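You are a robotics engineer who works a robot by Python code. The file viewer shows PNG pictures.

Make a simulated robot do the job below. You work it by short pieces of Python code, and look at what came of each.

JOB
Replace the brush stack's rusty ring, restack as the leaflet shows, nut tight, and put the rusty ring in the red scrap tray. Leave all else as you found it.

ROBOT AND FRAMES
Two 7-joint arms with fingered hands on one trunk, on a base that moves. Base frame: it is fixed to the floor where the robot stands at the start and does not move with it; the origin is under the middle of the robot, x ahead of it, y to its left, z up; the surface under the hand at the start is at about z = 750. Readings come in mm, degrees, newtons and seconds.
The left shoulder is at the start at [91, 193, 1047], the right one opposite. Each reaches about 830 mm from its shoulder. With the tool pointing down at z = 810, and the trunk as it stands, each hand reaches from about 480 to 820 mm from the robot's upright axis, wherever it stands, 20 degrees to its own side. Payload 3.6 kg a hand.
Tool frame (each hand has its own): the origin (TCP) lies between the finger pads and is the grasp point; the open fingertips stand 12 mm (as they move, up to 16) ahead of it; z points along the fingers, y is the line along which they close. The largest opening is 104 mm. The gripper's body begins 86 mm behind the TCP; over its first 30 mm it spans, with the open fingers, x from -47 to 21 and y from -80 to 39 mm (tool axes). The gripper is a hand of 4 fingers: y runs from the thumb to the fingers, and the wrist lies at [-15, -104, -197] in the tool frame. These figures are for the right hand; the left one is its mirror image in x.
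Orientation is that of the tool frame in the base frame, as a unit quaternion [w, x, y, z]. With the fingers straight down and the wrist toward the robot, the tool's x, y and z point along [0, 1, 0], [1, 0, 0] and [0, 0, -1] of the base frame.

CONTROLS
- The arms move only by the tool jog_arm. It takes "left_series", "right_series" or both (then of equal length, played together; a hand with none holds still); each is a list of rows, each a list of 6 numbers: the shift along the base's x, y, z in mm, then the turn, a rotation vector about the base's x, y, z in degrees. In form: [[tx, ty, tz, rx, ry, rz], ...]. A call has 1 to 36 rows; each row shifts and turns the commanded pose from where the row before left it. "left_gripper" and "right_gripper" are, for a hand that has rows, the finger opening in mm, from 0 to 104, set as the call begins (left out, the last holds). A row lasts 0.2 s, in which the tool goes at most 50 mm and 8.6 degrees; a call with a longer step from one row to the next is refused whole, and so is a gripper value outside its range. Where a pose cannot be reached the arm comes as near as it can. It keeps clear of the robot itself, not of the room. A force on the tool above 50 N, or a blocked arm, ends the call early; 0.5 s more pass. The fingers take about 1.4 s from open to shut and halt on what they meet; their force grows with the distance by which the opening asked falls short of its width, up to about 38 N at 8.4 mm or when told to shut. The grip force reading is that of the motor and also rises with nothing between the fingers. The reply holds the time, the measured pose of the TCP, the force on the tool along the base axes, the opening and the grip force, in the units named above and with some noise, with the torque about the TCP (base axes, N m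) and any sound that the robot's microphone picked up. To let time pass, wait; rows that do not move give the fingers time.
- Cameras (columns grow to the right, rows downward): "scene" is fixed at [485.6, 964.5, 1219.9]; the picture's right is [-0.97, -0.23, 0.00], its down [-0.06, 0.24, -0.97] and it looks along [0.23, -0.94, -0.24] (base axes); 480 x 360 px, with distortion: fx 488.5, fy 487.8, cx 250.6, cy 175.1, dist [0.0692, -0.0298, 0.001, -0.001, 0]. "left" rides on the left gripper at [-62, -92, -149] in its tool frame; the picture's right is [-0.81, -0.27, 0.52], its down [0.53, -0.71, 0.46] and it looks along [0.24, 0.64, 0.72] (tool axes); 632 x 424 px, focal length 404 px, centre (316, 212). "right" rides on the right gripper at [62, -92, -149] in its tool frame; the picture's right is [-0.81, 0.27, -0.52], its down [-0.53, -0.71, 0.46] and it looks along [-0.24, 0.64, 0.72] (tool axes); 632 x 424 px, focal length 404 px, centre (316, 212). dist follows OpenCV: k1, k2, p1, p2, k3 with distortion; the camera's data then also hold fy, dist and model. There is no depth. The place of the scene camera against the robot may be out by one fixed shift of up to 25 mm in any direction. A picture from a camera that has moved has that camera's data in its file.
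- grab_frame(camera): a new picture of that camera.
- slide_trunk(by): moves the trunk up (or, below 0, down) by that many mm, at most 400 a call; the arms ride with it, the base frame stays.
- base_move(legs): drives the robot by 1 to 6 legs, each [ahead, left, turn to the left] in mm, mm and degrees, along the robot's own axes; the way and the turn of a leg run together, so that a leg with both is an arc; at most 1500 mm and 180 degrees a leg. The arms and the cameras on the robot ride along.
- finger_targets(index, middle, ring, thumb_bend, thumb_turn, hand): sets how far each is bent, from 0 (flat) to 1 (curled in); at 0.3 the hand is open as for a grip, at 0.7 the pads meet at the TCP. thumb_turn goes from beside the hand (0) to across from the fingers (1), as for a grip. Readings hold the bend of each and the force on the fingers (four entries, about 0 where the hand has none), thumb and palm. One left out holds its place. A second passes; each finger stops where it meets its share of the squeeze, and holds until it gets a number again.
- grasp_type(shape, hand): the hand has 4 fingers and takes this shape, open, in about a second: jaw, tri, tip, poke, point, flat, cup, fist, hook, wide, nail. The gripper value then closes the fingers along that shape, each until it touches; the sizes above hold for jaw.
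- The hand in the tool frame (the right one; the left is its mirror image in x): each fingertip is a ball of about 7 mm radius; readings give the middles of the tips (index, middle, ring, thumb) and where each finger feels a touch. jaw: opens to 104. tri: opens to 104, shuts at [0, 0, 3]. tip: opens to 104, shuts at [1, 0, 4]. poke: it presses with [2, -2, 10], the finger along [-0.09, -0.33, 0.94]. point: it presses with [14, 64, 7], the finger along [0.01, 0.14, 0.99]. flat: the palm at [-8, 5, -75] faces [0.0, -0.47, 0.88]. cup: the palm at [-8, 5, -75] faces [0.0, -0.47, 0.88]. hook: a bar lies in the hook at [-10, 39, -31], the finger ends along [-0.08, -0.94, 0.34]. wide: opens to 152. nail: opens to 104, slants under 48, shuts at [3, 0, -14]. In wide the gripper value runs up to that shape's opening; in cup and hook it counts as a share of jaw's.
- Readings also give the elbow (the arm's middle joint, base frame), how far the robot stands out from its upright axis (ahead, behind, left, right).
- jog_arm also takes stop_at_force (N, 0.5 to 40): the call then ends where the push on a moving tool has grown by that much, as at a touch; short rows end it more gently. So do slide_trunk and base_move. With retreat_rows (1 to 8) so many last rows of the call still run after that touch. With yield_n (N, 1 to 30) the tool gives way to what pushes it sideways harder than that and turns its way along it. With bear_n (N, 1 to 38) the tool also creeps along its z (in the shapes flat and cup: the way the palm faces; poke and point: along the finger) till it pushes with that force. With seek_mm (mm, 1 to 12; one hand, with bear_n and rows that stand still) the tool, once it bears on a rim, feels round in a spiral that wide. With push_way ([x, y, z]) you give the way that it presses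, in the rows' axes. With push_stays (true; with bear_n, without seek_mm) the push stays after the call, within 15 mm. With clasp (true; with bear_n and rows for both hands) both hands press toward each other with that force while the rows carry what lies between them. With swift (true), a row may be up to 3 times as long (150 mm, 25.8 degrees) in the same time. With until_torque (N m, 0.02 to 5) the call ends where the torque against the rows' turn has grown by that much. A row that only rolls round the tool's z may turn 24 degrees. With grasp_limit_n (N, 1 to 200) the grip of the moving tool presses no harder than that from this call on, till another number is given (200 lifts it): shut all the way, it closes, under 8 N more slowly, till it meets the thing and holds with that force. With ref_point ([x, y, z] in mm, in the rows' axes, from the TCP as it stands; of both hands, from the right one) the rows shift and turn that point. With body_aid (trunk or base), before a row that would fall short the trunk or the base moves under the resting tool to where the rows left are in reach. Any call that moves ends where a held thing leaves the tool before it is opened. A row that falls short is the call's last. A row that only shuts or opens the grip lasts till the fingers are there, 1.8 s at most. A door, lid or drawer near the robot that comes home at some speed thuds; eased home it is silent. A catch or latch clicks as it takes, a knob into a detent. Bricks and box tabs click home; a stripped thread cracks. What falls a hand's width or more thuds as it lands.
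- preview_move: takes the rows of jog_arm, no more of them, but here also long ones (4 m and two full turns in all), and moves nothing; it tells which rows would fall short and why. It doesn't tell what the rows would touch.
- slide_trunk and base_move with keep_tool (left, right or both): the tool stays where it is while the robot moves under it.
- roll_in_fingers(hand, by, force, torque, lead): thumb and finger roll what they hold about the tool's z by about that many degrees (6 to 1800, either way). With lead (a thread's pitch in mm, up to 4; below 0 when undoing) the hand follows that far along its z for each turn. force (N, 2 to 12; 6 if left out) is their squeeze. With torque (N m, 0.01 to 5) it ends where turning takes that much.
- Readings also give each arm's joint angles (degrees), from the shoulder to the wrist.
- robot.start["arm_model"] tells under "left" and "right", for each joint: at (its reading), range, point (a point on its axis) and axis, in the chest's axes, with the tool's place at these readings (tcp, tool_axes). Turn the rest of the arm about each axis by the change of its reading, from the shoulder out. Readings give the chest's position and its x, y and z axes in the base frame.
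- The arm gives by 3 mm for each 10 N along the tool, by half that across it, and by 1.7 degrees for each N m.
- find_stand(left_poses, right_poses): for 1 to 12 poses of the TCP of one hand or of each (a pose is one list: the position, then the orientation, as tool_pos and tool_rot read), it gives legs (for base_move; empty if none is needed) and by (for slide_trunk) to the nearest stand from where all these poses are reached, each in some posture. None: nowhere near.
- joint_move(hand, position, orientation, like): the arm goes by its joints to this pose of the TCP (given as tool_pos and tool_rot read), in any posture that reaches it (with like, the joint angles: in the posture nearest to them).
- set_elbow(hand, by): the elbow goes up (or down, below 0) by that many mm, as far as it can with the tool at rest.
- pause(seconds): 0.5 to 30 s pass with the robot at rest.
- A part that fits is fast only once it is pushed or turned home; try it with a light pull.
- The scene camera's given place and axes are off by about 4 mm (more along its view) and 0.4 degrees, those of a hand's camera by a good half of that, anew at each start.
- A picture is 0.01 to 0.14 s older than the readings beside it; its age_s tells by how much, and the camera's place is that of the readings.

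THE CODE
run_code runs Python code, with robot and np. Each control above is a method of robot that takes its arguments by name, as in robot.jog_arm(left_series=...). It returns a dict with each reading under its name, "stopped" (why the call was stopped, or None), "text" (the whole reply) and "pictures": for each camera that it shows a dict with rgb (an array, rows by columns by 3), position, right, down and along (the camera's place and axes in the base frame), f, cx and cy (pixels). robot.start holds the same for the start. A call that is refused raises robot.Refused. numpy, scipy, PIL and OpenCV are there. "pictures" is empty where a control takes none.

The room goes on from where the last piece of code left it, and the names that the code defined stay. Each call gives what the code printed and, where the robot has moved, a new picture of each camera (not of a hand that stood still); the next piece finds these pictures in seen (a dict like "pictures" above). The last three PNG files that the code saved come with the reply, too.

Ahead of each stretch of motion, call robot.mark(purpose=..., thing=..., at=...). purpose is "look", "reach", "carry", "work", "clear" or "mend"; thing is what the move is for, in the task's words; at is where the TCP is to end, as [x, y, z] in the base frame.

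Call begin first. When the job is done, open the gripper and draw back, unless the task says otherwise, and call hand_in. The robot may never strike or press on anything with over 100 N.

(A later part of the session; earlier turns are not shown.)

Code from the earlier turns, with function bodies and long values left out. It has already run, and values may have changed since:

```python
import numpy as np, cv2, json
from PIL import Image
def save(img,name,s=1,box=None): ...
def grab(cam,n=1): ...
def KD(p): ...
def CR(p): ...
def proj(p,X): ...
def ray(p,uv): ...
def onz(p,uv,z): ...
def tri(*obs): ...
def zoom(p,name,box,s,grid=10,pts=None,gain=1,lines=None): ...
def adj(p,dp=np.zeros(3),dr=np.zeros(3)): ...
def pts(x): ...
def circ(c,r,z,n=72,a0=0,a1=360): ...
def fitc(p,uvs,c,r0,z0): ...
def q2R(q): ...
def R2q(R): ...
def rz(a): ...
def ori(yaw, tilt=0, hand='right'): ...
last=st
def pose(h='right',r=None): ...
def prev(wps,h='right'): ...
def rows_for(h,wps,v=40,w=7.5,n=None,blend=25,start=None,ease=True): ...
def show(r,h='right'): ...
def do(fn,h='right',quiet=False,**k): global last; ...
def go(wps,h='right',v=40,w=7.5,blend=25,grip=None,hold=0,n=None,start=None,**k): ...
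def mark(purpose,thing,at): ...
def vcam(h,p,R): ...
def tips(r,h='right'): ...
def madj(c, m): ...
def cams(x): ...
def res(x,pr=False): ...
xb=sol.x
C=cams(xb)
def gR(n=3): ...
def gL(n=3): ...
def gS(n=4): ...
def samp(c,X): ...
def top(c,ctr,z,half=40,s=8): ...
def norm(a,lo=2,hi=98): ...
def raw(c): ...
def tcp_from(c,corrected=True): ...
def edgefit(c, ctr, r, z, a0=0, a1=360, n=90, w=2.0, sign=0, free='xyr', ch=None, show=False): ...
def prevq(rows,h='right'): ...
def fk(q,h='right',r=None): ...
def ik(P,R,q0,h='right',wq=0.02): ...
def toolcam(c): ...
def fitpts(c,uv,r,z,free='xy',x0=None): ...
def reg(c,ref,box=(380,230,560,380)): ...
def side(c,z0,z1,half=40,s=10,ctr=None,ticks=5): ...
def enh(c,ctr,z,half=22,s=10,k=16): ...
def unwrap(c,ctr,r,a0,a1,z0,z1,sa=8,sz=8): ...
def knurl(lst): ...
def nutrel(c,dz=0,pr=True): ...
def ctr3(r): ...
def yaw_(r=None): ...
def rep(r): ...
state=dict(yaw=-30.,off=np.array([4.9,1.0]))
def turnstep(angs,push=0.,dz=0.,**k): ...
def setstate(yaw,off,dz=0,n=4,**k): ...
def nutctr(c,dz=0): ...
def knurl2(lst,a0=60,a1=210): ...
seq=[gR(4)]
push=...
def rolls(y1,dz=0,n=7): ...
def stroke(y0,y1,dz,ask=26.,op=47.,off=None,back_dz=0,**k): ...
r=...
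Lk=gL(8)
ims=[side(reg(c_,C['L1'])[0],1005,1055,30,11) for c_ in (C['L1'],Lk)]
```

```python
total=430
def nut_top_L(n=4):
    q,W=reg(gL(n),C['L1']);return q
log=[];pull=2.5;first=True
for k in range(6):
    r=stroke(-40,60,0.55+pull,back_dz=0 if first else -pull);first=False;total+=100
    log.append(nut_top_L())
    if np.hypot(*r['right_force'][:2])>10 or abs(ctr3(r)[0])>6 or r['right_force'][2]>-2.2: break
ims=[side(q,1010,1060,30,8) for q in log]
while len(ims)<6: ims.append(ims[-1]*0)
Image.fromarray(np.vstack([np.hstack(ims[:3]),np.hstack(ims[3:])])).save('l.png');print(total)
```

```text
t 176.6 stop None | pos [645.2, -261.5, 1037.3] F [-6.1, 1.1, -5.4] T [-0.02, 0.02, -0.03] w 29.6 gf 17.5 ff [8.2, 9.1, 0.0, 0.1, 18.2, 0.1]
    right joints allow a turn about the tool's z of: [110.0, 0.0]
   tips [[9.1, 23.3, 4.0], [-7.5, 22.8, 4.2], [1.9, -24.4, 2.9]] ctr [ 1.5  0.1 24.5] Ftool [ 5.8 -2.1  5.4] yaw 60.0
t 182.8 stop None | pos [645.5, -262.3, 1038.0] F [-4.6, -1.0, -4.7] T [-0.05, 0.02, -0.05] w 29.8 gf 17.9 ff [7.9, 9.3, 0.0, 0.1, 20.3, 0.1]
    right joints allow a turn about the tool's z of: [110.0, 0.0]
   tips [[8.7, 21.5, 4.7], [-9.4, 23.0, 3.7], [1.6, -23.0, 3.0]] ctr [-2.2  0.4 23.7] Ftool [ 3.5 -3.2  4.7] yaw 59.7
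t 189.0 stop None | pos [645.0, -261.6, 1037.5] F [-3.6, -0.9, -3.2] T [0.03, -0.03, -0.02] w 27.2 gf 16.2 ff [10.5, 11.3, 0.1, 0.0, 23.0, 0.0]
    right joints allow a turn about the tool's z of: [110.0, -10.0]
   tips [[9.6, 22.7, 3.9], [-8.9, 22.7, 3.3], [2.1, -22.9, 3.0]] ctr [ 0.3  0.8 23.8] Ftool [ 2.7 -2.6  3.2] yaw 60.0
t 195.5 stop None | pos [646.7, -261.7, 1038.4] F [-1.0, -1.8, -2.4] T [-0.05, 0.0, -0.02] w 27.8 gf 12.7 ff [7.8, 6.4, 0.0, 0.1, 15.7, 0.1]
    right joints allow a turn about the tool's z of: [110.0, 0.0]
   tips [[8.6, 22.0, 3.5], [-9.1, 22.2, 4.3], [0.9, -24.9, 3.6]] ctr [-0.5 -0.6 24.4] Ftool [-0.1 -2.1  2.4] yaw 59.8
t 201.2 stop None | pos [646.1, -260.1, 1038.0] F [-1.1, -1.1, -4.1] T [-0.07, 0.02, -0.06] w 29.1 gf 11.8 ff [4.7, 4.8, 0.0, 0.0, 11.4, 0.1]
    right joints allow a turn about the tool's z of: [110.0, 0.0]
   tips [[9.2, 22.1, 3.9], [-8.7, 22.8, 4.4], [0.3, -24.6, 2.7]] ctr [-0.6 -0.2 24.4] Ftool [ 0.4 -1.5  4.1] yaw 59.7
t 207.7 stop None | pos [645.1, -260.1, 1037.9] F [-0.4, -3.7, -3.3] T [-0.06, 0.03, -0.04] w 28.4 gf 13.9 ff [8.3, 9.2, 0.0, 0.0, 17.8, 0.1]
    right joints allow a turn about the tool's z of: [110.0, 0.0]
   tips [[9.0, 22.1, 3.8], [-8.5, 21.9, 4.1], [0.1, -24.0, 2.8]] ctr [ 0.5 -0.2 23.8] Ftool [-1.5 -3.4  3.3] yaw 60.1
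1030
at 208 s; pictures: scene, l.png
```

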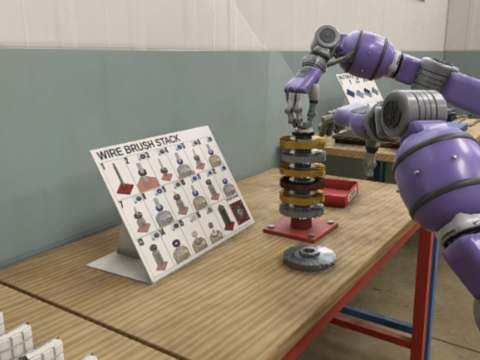

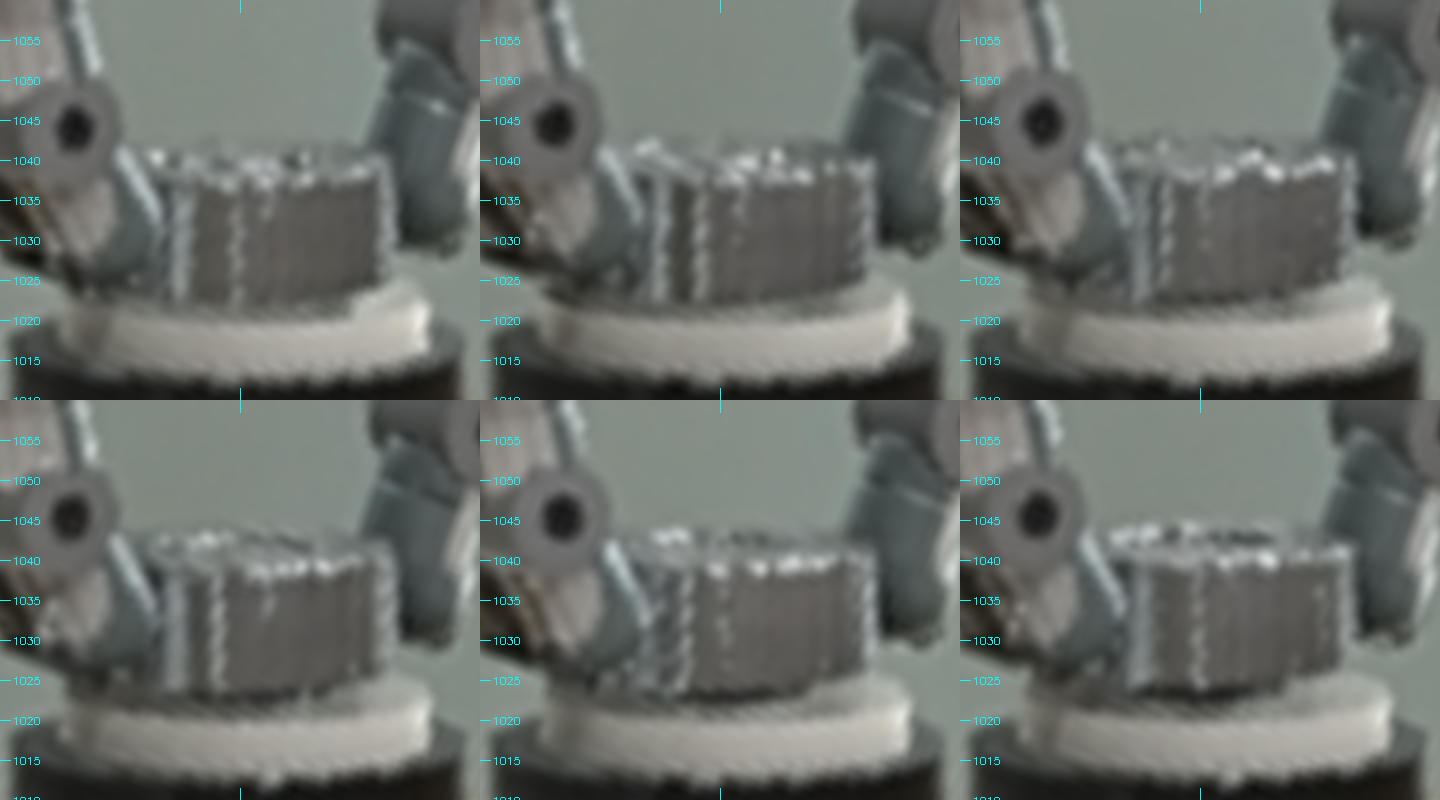

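```python
def unscrew(n):
    global total
    log=[]
    for k in range(n):
        r=stroke(-40,60,0.58+pull,back_dz=-pull,quiet=True);total+=100
        print(total,r['right_tool_pos'],r['right_force'],r['right_ft_torque'][2],r['right_grip_width'],r['stopped'],[l for l in r['text'].split('\n') if 'sound' in l or 'heard' in l])
        log.append(nut_top_L(3))
        if np.hypot(*r['right_force'][:2])>10 or abs(ctr3(r)[0])>6 or r['right_force'][2]>-2.0: break
    ims=[side(q,1012,1066,30,8) for q in log[-6:]]
    while len(ims)<6: ims.append(ims[-1]*0)
    Image.fromarray(np.vstack([np.hstack(ims[:3]),np.hstack(ims[3:])])).save('l.png')
unscrew(8)
```

```text
tips [[10.5, 22.0, 3.4], [-9.0, 22.0, 4.2], [0.6, -23.9, 3.1]] ctr [ 0.8  0.1 24. ] Ftool [ 3.5 -3.6  3.3] yaw 60.1
1130 [645.5, -261.9, 1039.1] [-4.8, -1.4, -3.3] -0.02 28.4 None []
   tips [[9.1, 22.7, 4.4], [-9.3, 22.9, 4.1], [1.8, -23.5, 3.2]] ctr [-0.3  0.5 24.1] Ftool [ 2.6 -0.5  2.6] yaw 59.7
1230 [644.2, -261.8, 1038.6] [-2.5, 0.9, -2.6] -0.07 29.8 None []
   tips [[8.5, 22.3, 4.1], [-8.1, 22.9, 4.1], [1.6, -24.5, 2.9]] ctr [-0.6 -0.3 24.3] Ftool [ 5.2 -1.2  4. ] yaw 60.0
1330 [644.2, -261.3, 1039.0] [-5.1, 1.6, -4.0] -0.03 28.9 None []
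   tips [[9.2, 20.6, 3.5], [-9.0, 22.4, 3.6], [-0.3, -24.3, 2.5]] ctr [-2.1 -0.5 23.9] Ftool [ 1.2 -2.5  2. ] yaw 60.2
1430 [645.1, -260.6, 1040.5] [-2.3, -1.6, -2.0] -0.04 27.5 None []
   tips [[8.8, 23.0, 3.8], [-8.2, 22.6, 3.7], [0.5, -24.4, 3.4]] ctr [ 0.8 -0.  24.4] Ftool [ 0.4 -0.9  1.5] yaw 60.0
1530 [643.3, -262.1, 1042.3] [-0.8, -0.6, -1.5] -0.01 29.6 None []
at 239 s; pictures: scene, right, l.png
```

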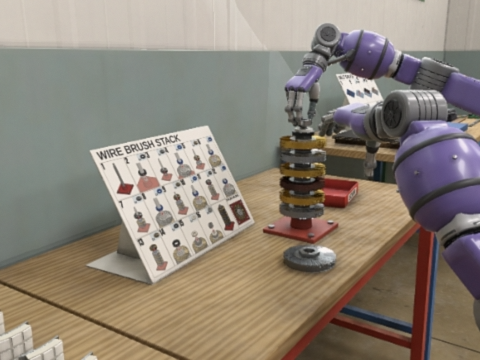

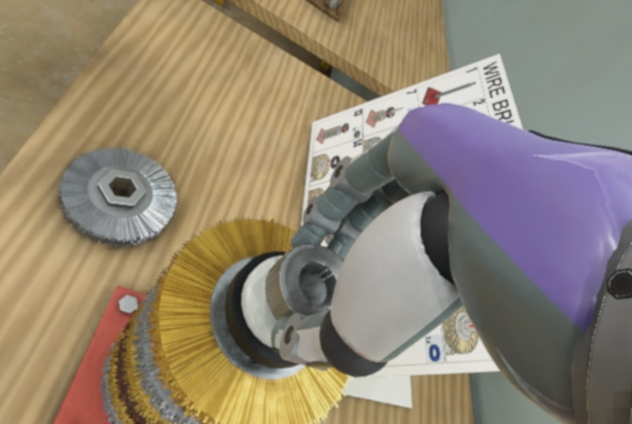

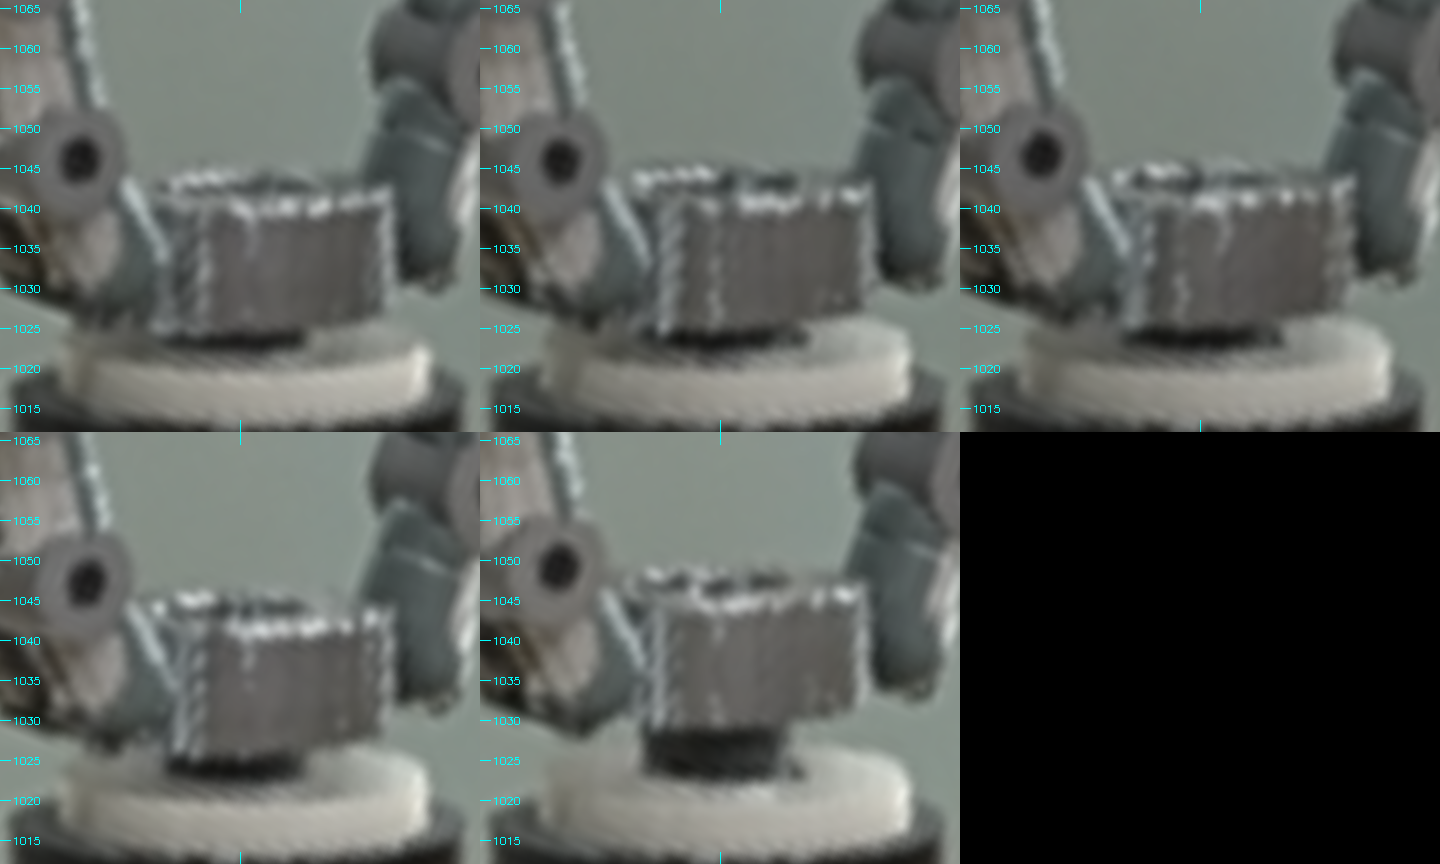

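```python
nr=xb[7:9].copy()
Sx=gS(8);Rn=gR(8);Rnut_free=Rn;nut_free=dict(last)
o1=side(Sx,740,800,75,9,ctr=nr,ticks=5)
o2=side(Sx,860,1010,75,6,ticks=5)
Image.fromarray(o1).save('s.png')
Image.fromarray(np.hstack([o2,side(C['L1'],860,1010,75,6,ticks=5)])).save('l.png')
for nm,uv in (('front bottom',(309,271.3)),('front top',(309,264.3))):
    d=ray(C['S'],uv);o=C['S']['position'];t=(np.linalg.norm(nr-o[:2])-58)/np.linalg.norm(d[:2]);print(nm,o+t*d)
A=pts(xb)['cA'];d=ray(C['L1'],(477.3,379.8));o=C['L1']['position'];print('plate foot',o+d*np.linalg.norm(A[:2]-o[:2])/np.linalg.norm(d[:2]))
A=pts(xb)['cD'];d=ray(C['L1'],(555,306.8));print('plate foot',o+d*np.linalg.norm(A[:2]-o[:2])/np.linalg.norm(d[:2]))
zoom(Rn,'r.png',(50,135,190,260),8,lines=[proj(Rn,circ(nr,58,z)) for z in (753,769)]+[proj(Rn,circ(nr,33,771))])
```

```text
front bottom [589.38   -1.944 753.635]
front top [589.745  -1.904 769.755]
plate foot [ 599.143 -164.685  752.331]
plate foot [ 548.062 -303.666  751.855]
at 239 s; pictures: s.png, l.png, r.png
```

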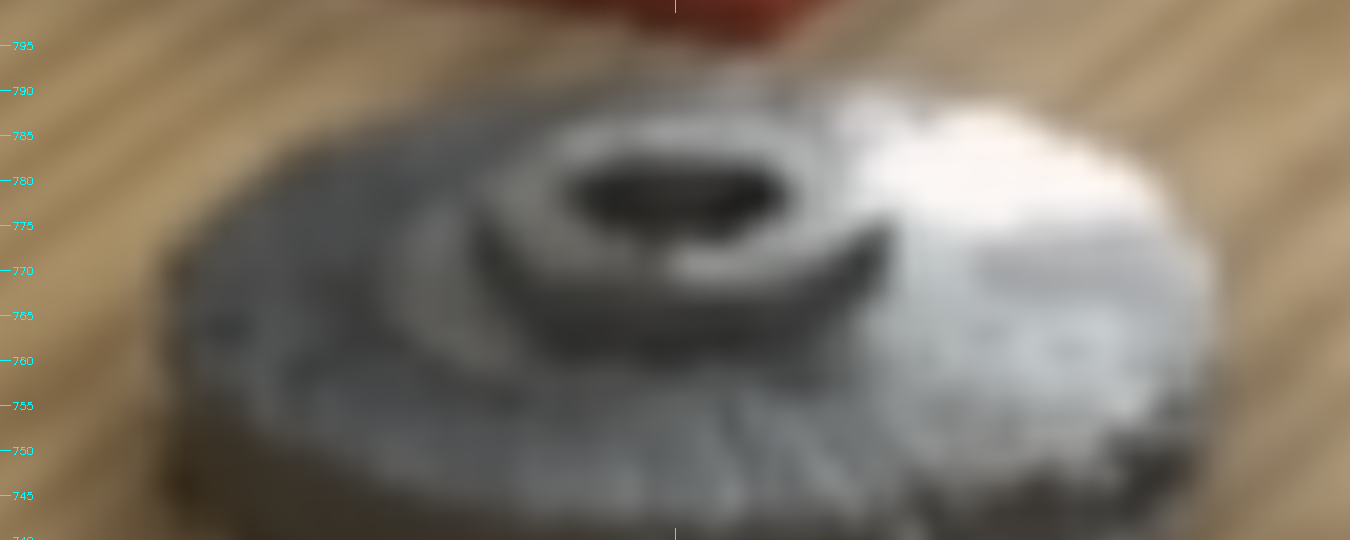

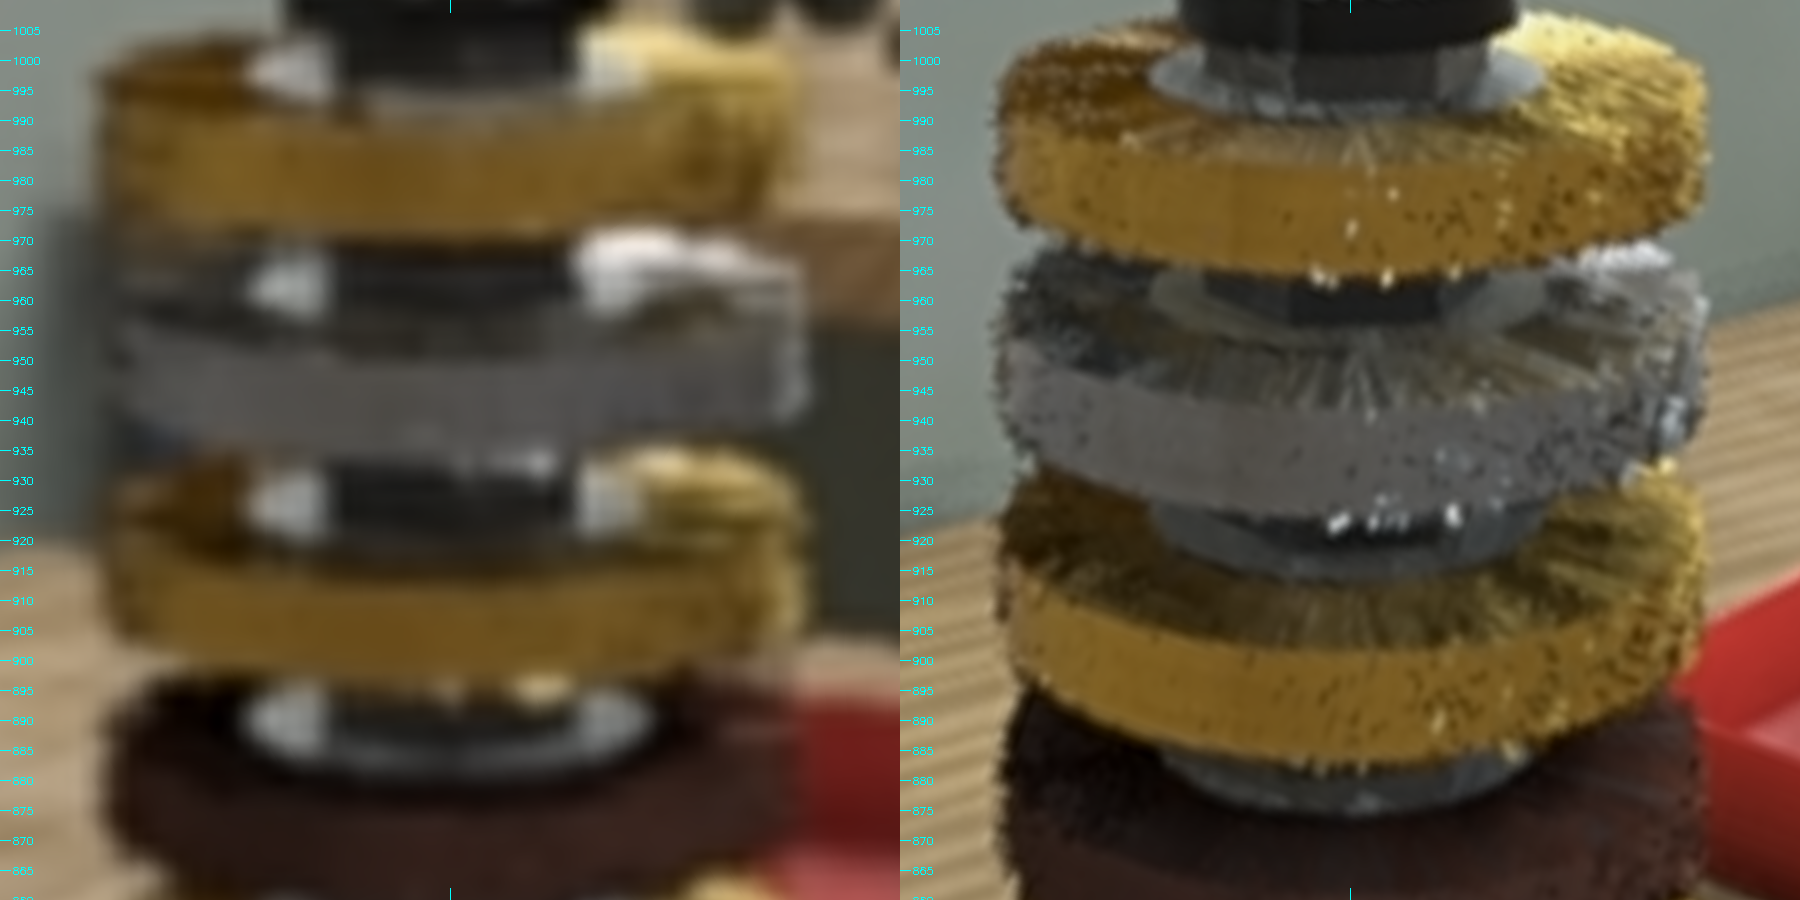

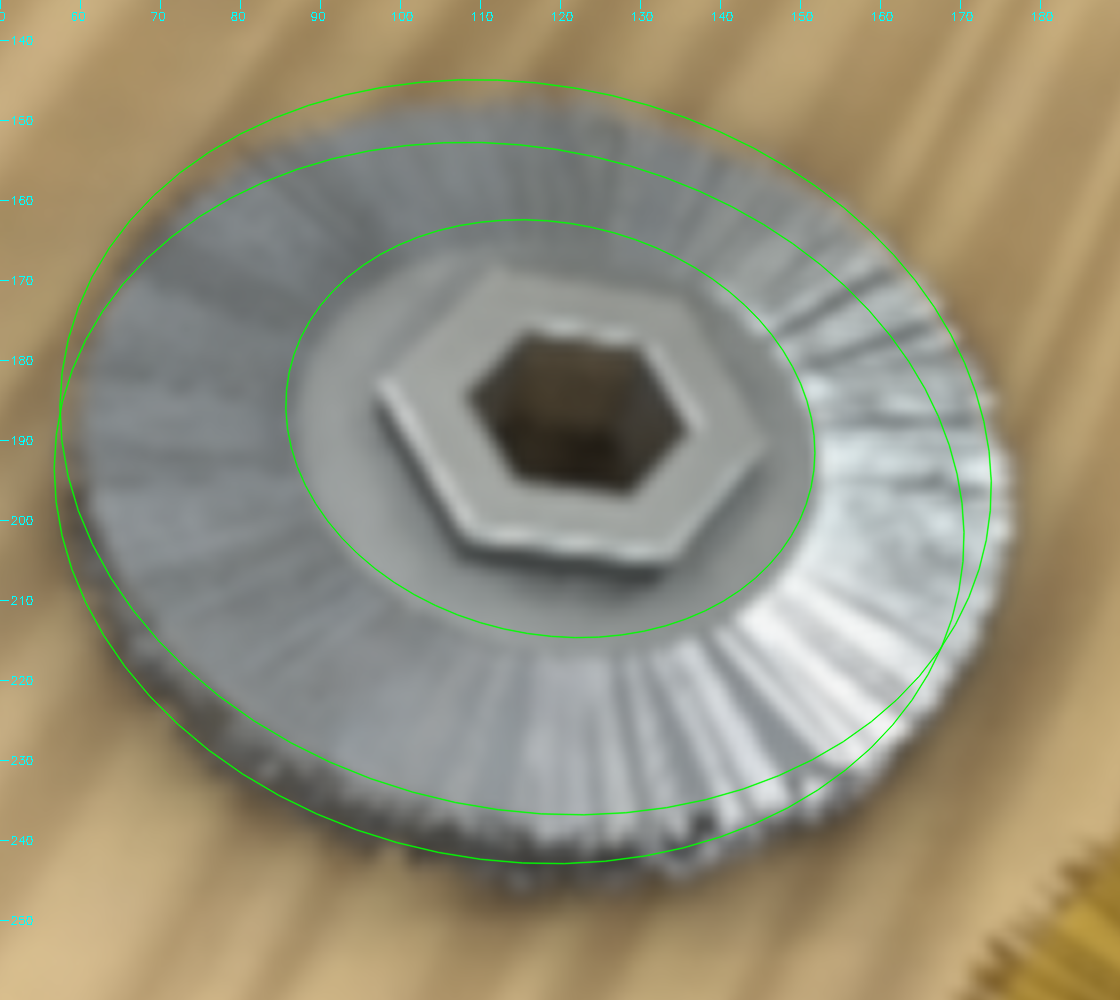

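```python
def uv2b(u,v): return np.array([u*0.939+v*0.344,-u*0.344+v*0.939])
AX=np.array([644.0,-260.3]);TZ=752.
CMD=[np.r_[AX-ori(60).apply([.5,.8,0])[:2],1044.5],ori(60)]
def plan(wps,**k): return rows_for('right',wps,start=(CMD[0],CMD[1]),**k)
def now():
    c=gR(1);p2,R2=tcp_from(c);p,R=pose();return (p+p2)/2,R
def mv(wps,v=40,w=7.5,blend=25,grip=None,hold=0,pre=0,n=None,quiet=False,**k):
    rows=[[0.]*6]*pre+plan(wps,v=v,w=w,blend=blend,n=n)+[[0.]*6]*hold
    if grip is not None: k['right_gripper']=float(grip)
    r=do('jog_arm',right_series=rows,quiet=quiet,**k)
    CMD[0]=np.array(wps[-1][0],float);CMD[1]=wps[-1][1]
    p,R=now()
    if r['stopped']: CMD[0],CMD[1]=p,R
    if not quiet: print('    rows',len(rows),'err',(p-CMD[0]).round(1),np.degrees((R*CMD[1].inv()).as_rotvec()).round(1))
    return r
def chk(wps,**k):
    rows=plan(wps,**k);r=robot.preview_move(right_series=rows);print(len(rows),[l for l in r['text'].split('\n') if 'fingertips' not in l]);return 'every row is in reach' in r['text']
NUT=uv2b(530,-5);print(NUT)
wps=[(CMD[0]+[0,0,28],ori(60),12,10),(np.r_[AX+[-135,45],1065],ori(25),40,60),(np.r_[NUT,830],ori(0),45,40),(np.r_[NUT,778],ori(0),25)]
if chk(wps):
    mark('carry','nut',np.r_[NUT,763])
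    r=mv(wps)
    c=gR(4);zoom(c,'r.png',(235,215,365,365),5,grid=0,gain=1.2)
```

```text
[ 495.95  -187.015]
17 ['every row is in reach']
t 242.5 stop None | pos [498.3, -186.8, 776.0] F [0.2, -0.6, -0.9] T [-0.01, 0.04, 0.01] w 29.8 gf 16.5 ff [8.8, 7.9, 0.1, 0.0, 15.5, 0.0]
    right joints allow a turn about the tool's z of: [90.0, -40.0]
    rows 17 err [ 2.6  0.2 -2.1] [ 0.2  0.6 -0.1]
at 243 s; pictures: scene, right, r.png
```

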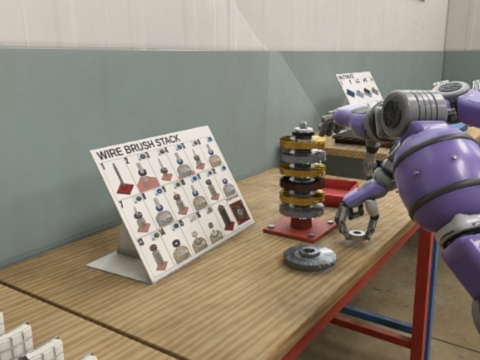

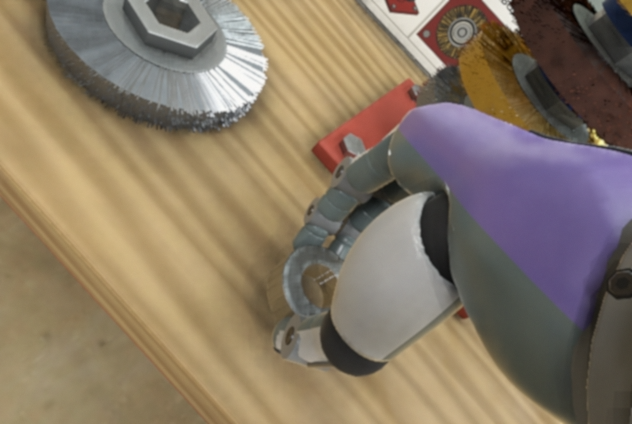

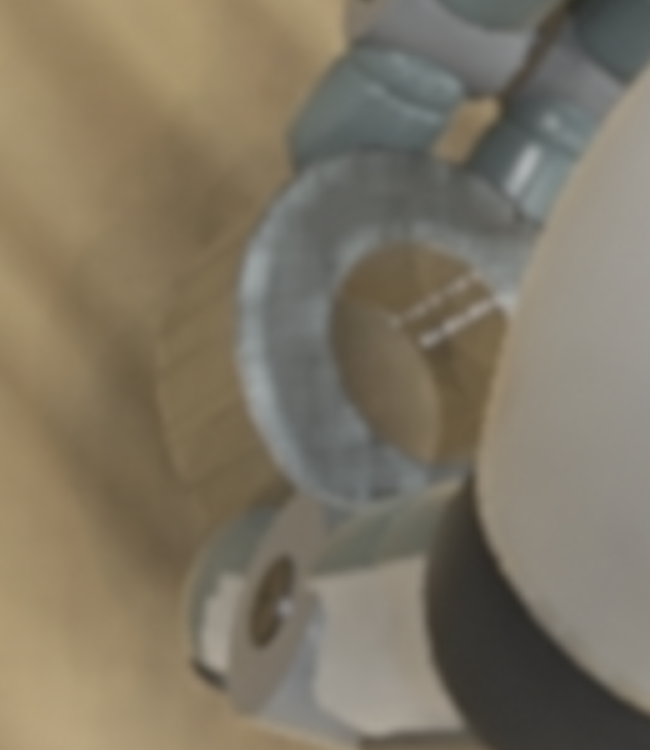

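```python
CMD[0]=now()[0]
def lower(dist,force=3.,step=3.,**k):
    n=int(np.ceil(dist/step));r=do('jog_arm',right_series=[[0,0,-dist/n,0,0,0]]*n,stop_at_force=force,**k)
    if r['stopped']: CMD[0]=now()[0]
    else: CMD[0]=CMD[0]-[0,0,dist]
    print('    now',now()[0].round(1),r.get('right_touch'));return r
r=lower(18,3)
Sx=gS(6);Image.fromarray(side(Sx,735,800,60,9,ctr=CMD[0][:2])).save('s.png')
```

```text
t 244.4 stop stopped in row 6 (right hand): the force on the tool changed by as much as was asked; the commanded pose now lies on the row's line, as far along as the tool got | pos [497.8, -185.2, 761.3] F [-0.1, 0.3, 0.3] T [0.03, 0.02, 0.01] w 30.1 gf 17.3 ff [8.8, 8.9, 0.1, 0.0, 16.2, 0.0]
    right joints allow a turn about the tool's z of: [90.0, -40.0] | stopped in row 6 (right hand): the force on the tool changed by as much as was asked; the commanded pose now lies on the row's line, as far along as the tool got
    now [ 497.9 -185.9  761.6] [[6.6, 18.1, 4.4], [-9.4, 18.9, 5.3], None, [-1.1, -19.5, 2.9]]
at 244 s; pictures: scene, right, s.png
```

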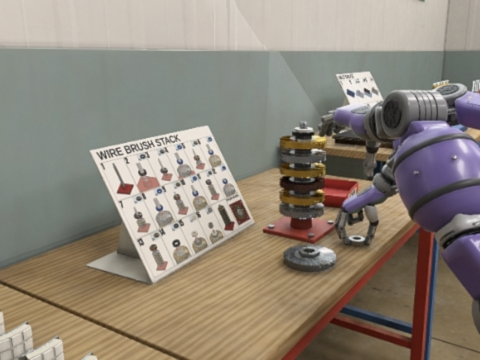

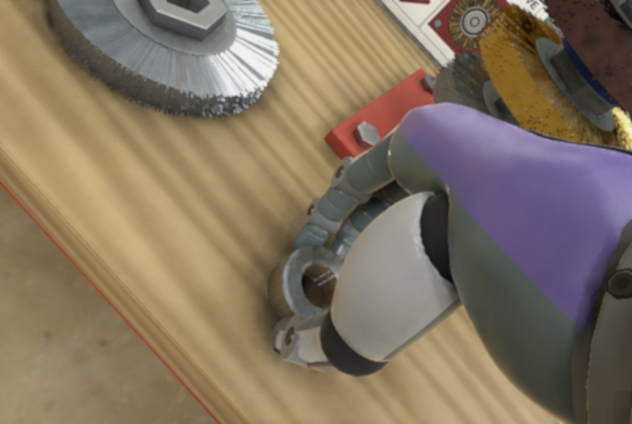

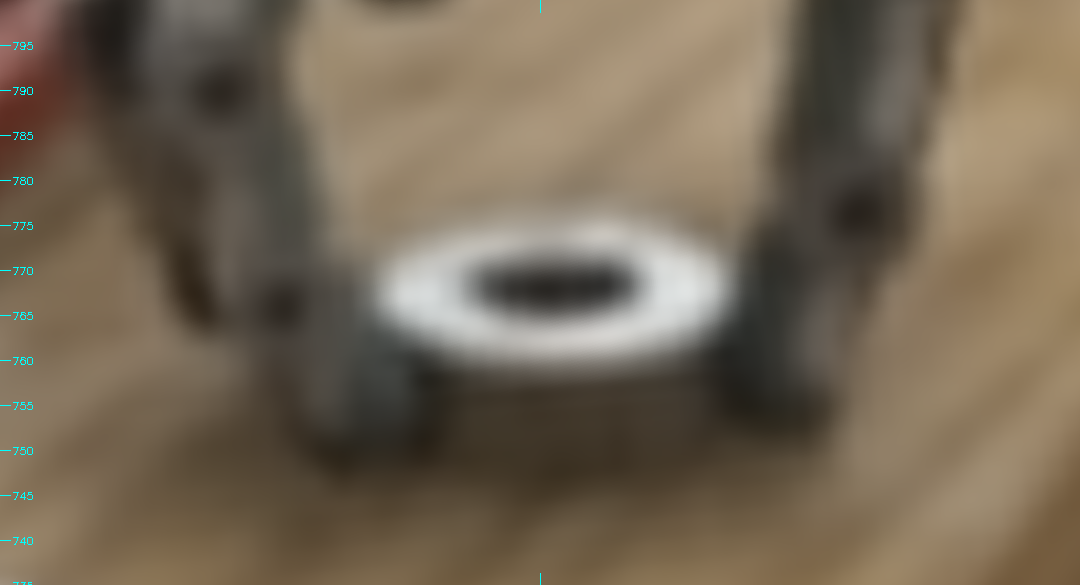

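```python
NUTP=(CMD[0].copy(),CMD[1]);Rnut_set=gR(4)
mark('clear','nut',CMD[0]+[0,0,40])
r=do('jog_arm',right_series=[[0,0,0.8,0,0,0]],right_gripper=56.,quiet=True);CMD[0]=CMD[0]+[0,0,.8]
Rnut_open=gR(4)
mark('reach','top brass ring',np.r_[AX,1072])
r=mv([(CMD[0]+[0,0,45],ori(0),25,15),(np.r_[CMD[0][:2]+[0,-15],1040],ori(0),48,70),(np.r_[AX+[-40,0],1085],ori(0),45,30),(np.r_[AX,1072],ori(0),30)])
r=do('grasp_type',shape='wide',hand='right');print(r['right_fingertips'],r['right_bend'])
c=gR(6);R6top=c;zoom(c,'r.png',(130,200,350,424),4.5,grid=20)
q=nut_top_L(6);Image.fromarray(side(q,990,1050,45,12)).save('l.png')
```

```text
t 249.0 stop None | pos [644.3, -261.1, 1074.8] F [-0.3, 1.1, 0.1] T [0.01, 0.02, -0.02] w 56.3 gf 0.0 ff [0.0, 0.0, 0.1, 0.1, 0.0, 0.1]
    right joints allow a turn about the tool's z of: [40.0, -60.0]
    rows 13 err [ 0.3 -1.5  2.3] [0.2 0.3 0.2]
t 249.9 stop None | pos [644.0, -261.0, 1074.8] F [-0.7, 0.2, -0.1] T [0.01, -0.02, 0.01] w 150.4 gf 0.1 ff [0.1, 0.0, 0.0, 0.1, 0.0, 0.0]
[[5.4, 82.4, -13.5], [-11.3, 80.8, -10.4], [-29.6, 75.6, -12.4], [-0.5, -83.4, -13.2]] [0.15, 0.18, 0.18, 0.0, 1.0]
at 250 s; pictures: scene, right, r.png, l.png
```

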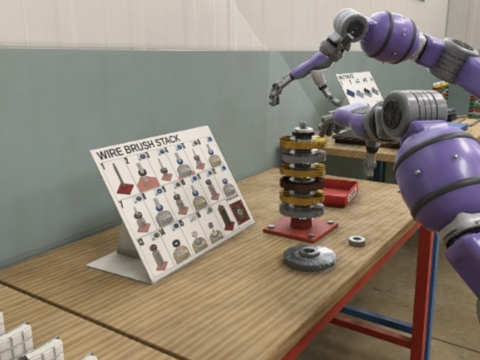

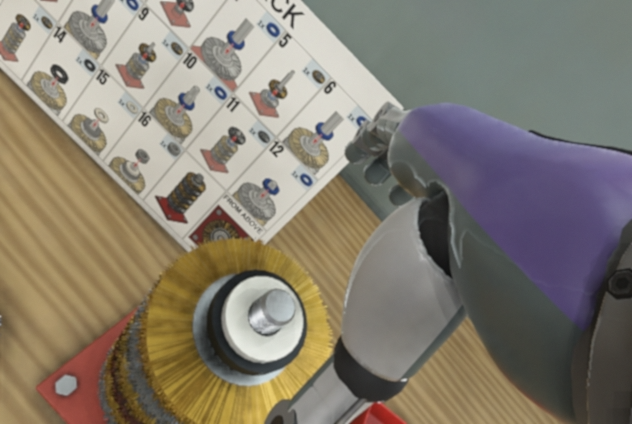

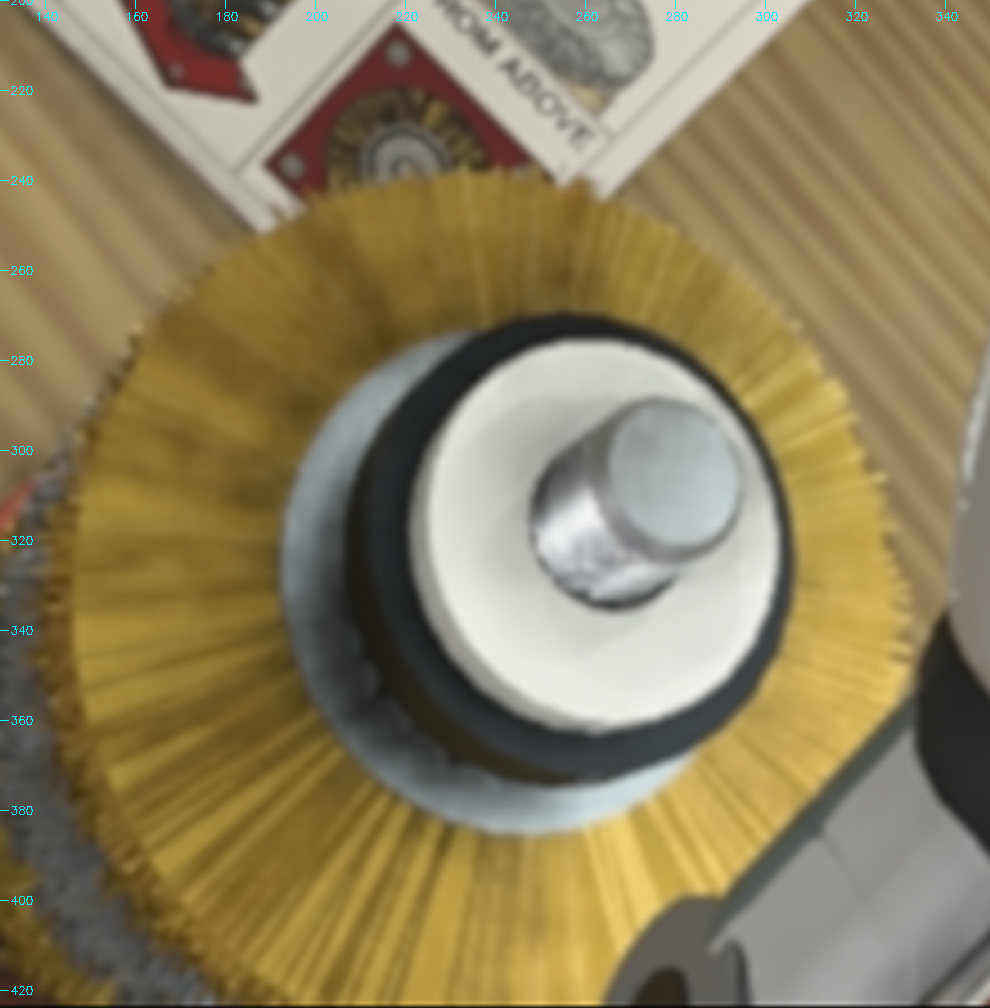

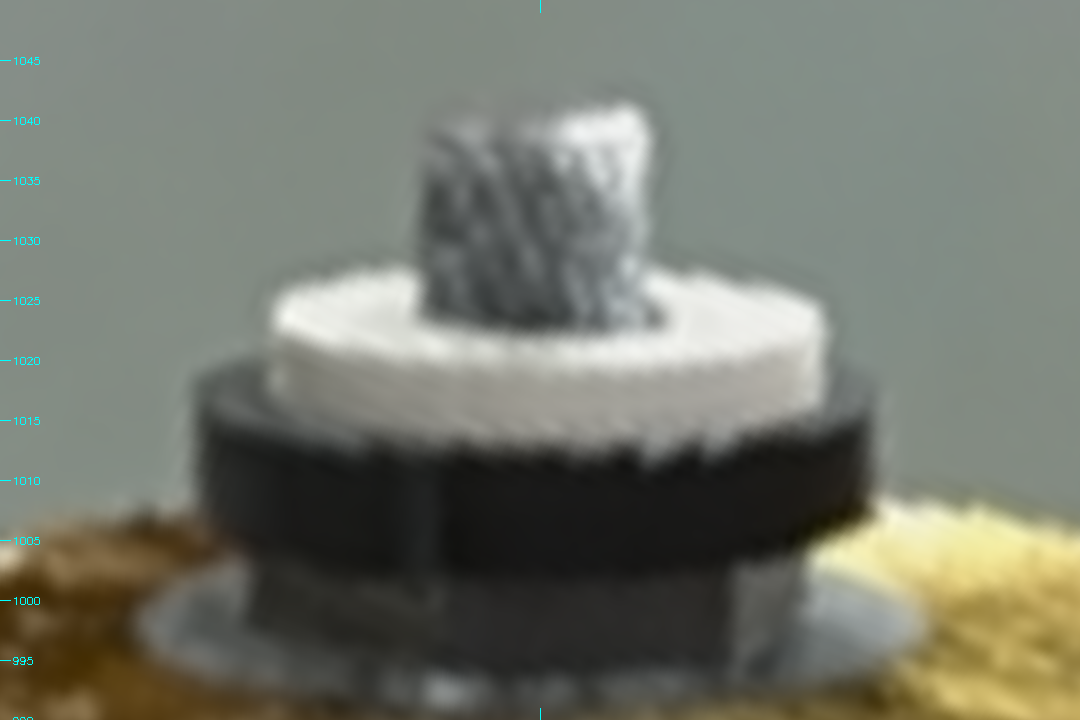

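```python
def stud(c,guess=None):
    g=AX+[1,0] if guess is None else guess
    e,uv=edgefit(c,g,8.25,1040,w=2.5,sign=-1,free='xy');return e,uv
p,R=tcp_from(c)
e1,uv1=stud(c);e2,uv2=edgefit(c,e1[:2],32.8,998.7,a0=75,a1=220,w=2.5,free='xy',ch=[1,0,-1.],sign=1)
e3,uv3=edgefit(c,e1[:2],32.8,998.7,a0=75,a1=220,w=2.5,free='xyz',ch=[1,0,-1.],sign=1)
e4,uv4=edgefit(c,e1[:2],23.5,1023.5,a0=-130,a1=60,w=2.5,free='xyr',sign=-1)
e5,uv5=edgefit(c,e1[:2],28,1017,a0=-130,a1=60,w=2,free='xyr',sign=1)
print(p,e1,e2,e3,e4,e5,sep='\n')
zoom(c,'r.png',(180,255,320,395),6,grid=0,pts=np.vstack([uv1,uv2,uv4,uv5]))
```

```text
[ 643.944 -262.401 1073.787]
[ 644.128 -261.31  1040.       8.25     0.126]
[ 643.475 -260.902  998.7     32.8      0.125]
[ 643.126 -260.609 1000.145   32.8      0.126]
[ 642.883 -261.546 1023.5     23.122    0.118]
[ 643.75  -261.83  1017.      28.516    0.14 ]
at 250 s; pictures: r.png
```

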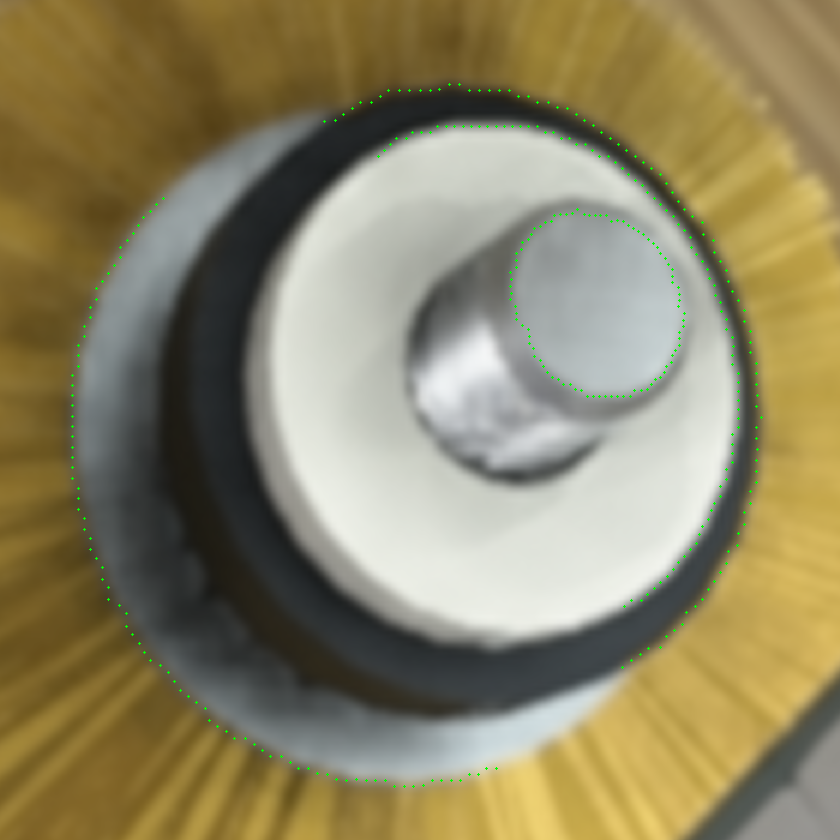

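```python
CMD[0]=np.array([644.2,-261.6,1074.3])
mark('reach','top brass ring',[644,-255.3,991])
r=mv([([644,-255.3,1040],ori(0),30),([644,-255.3,991],ori(0),20)],grip=134);print(r['right_fingertips'],r['right_bend'])
q=nut_top_L(4);Image.fromarray(side(q,955,1075,100,7)).save('l.png')
Sx=gS(4);Image.fromarray(side(Sx,955,1075,100,7)).save('s.png')
```

```text
t 251.6 stop None | pos [641.3, -255.3, 989.9] F [-0.2, -0.2, -0.2] T [0.01, 0.01, 0.01] w 133.6 gf 0.0 ff [0.0, 0.0, 0.0, 0.1, 0.1, 0.0]
    right joints allow a turn about the tool's z of: [60.0, -80.0]
    rows 6 err [-1.8 -0.2 -1.5] [0.2 0.2 0. ]
[[5.7, 72.6, -6.2], [-11.3, 74.5, -6.1], [-26.8, 74.9, -8.9], [-0.2, -73.4, -6.8]] [0.22, 0.22, 0.2, 0.0, 1.0]
at 252 s; pictures: scene, right, l.png, s.png
```

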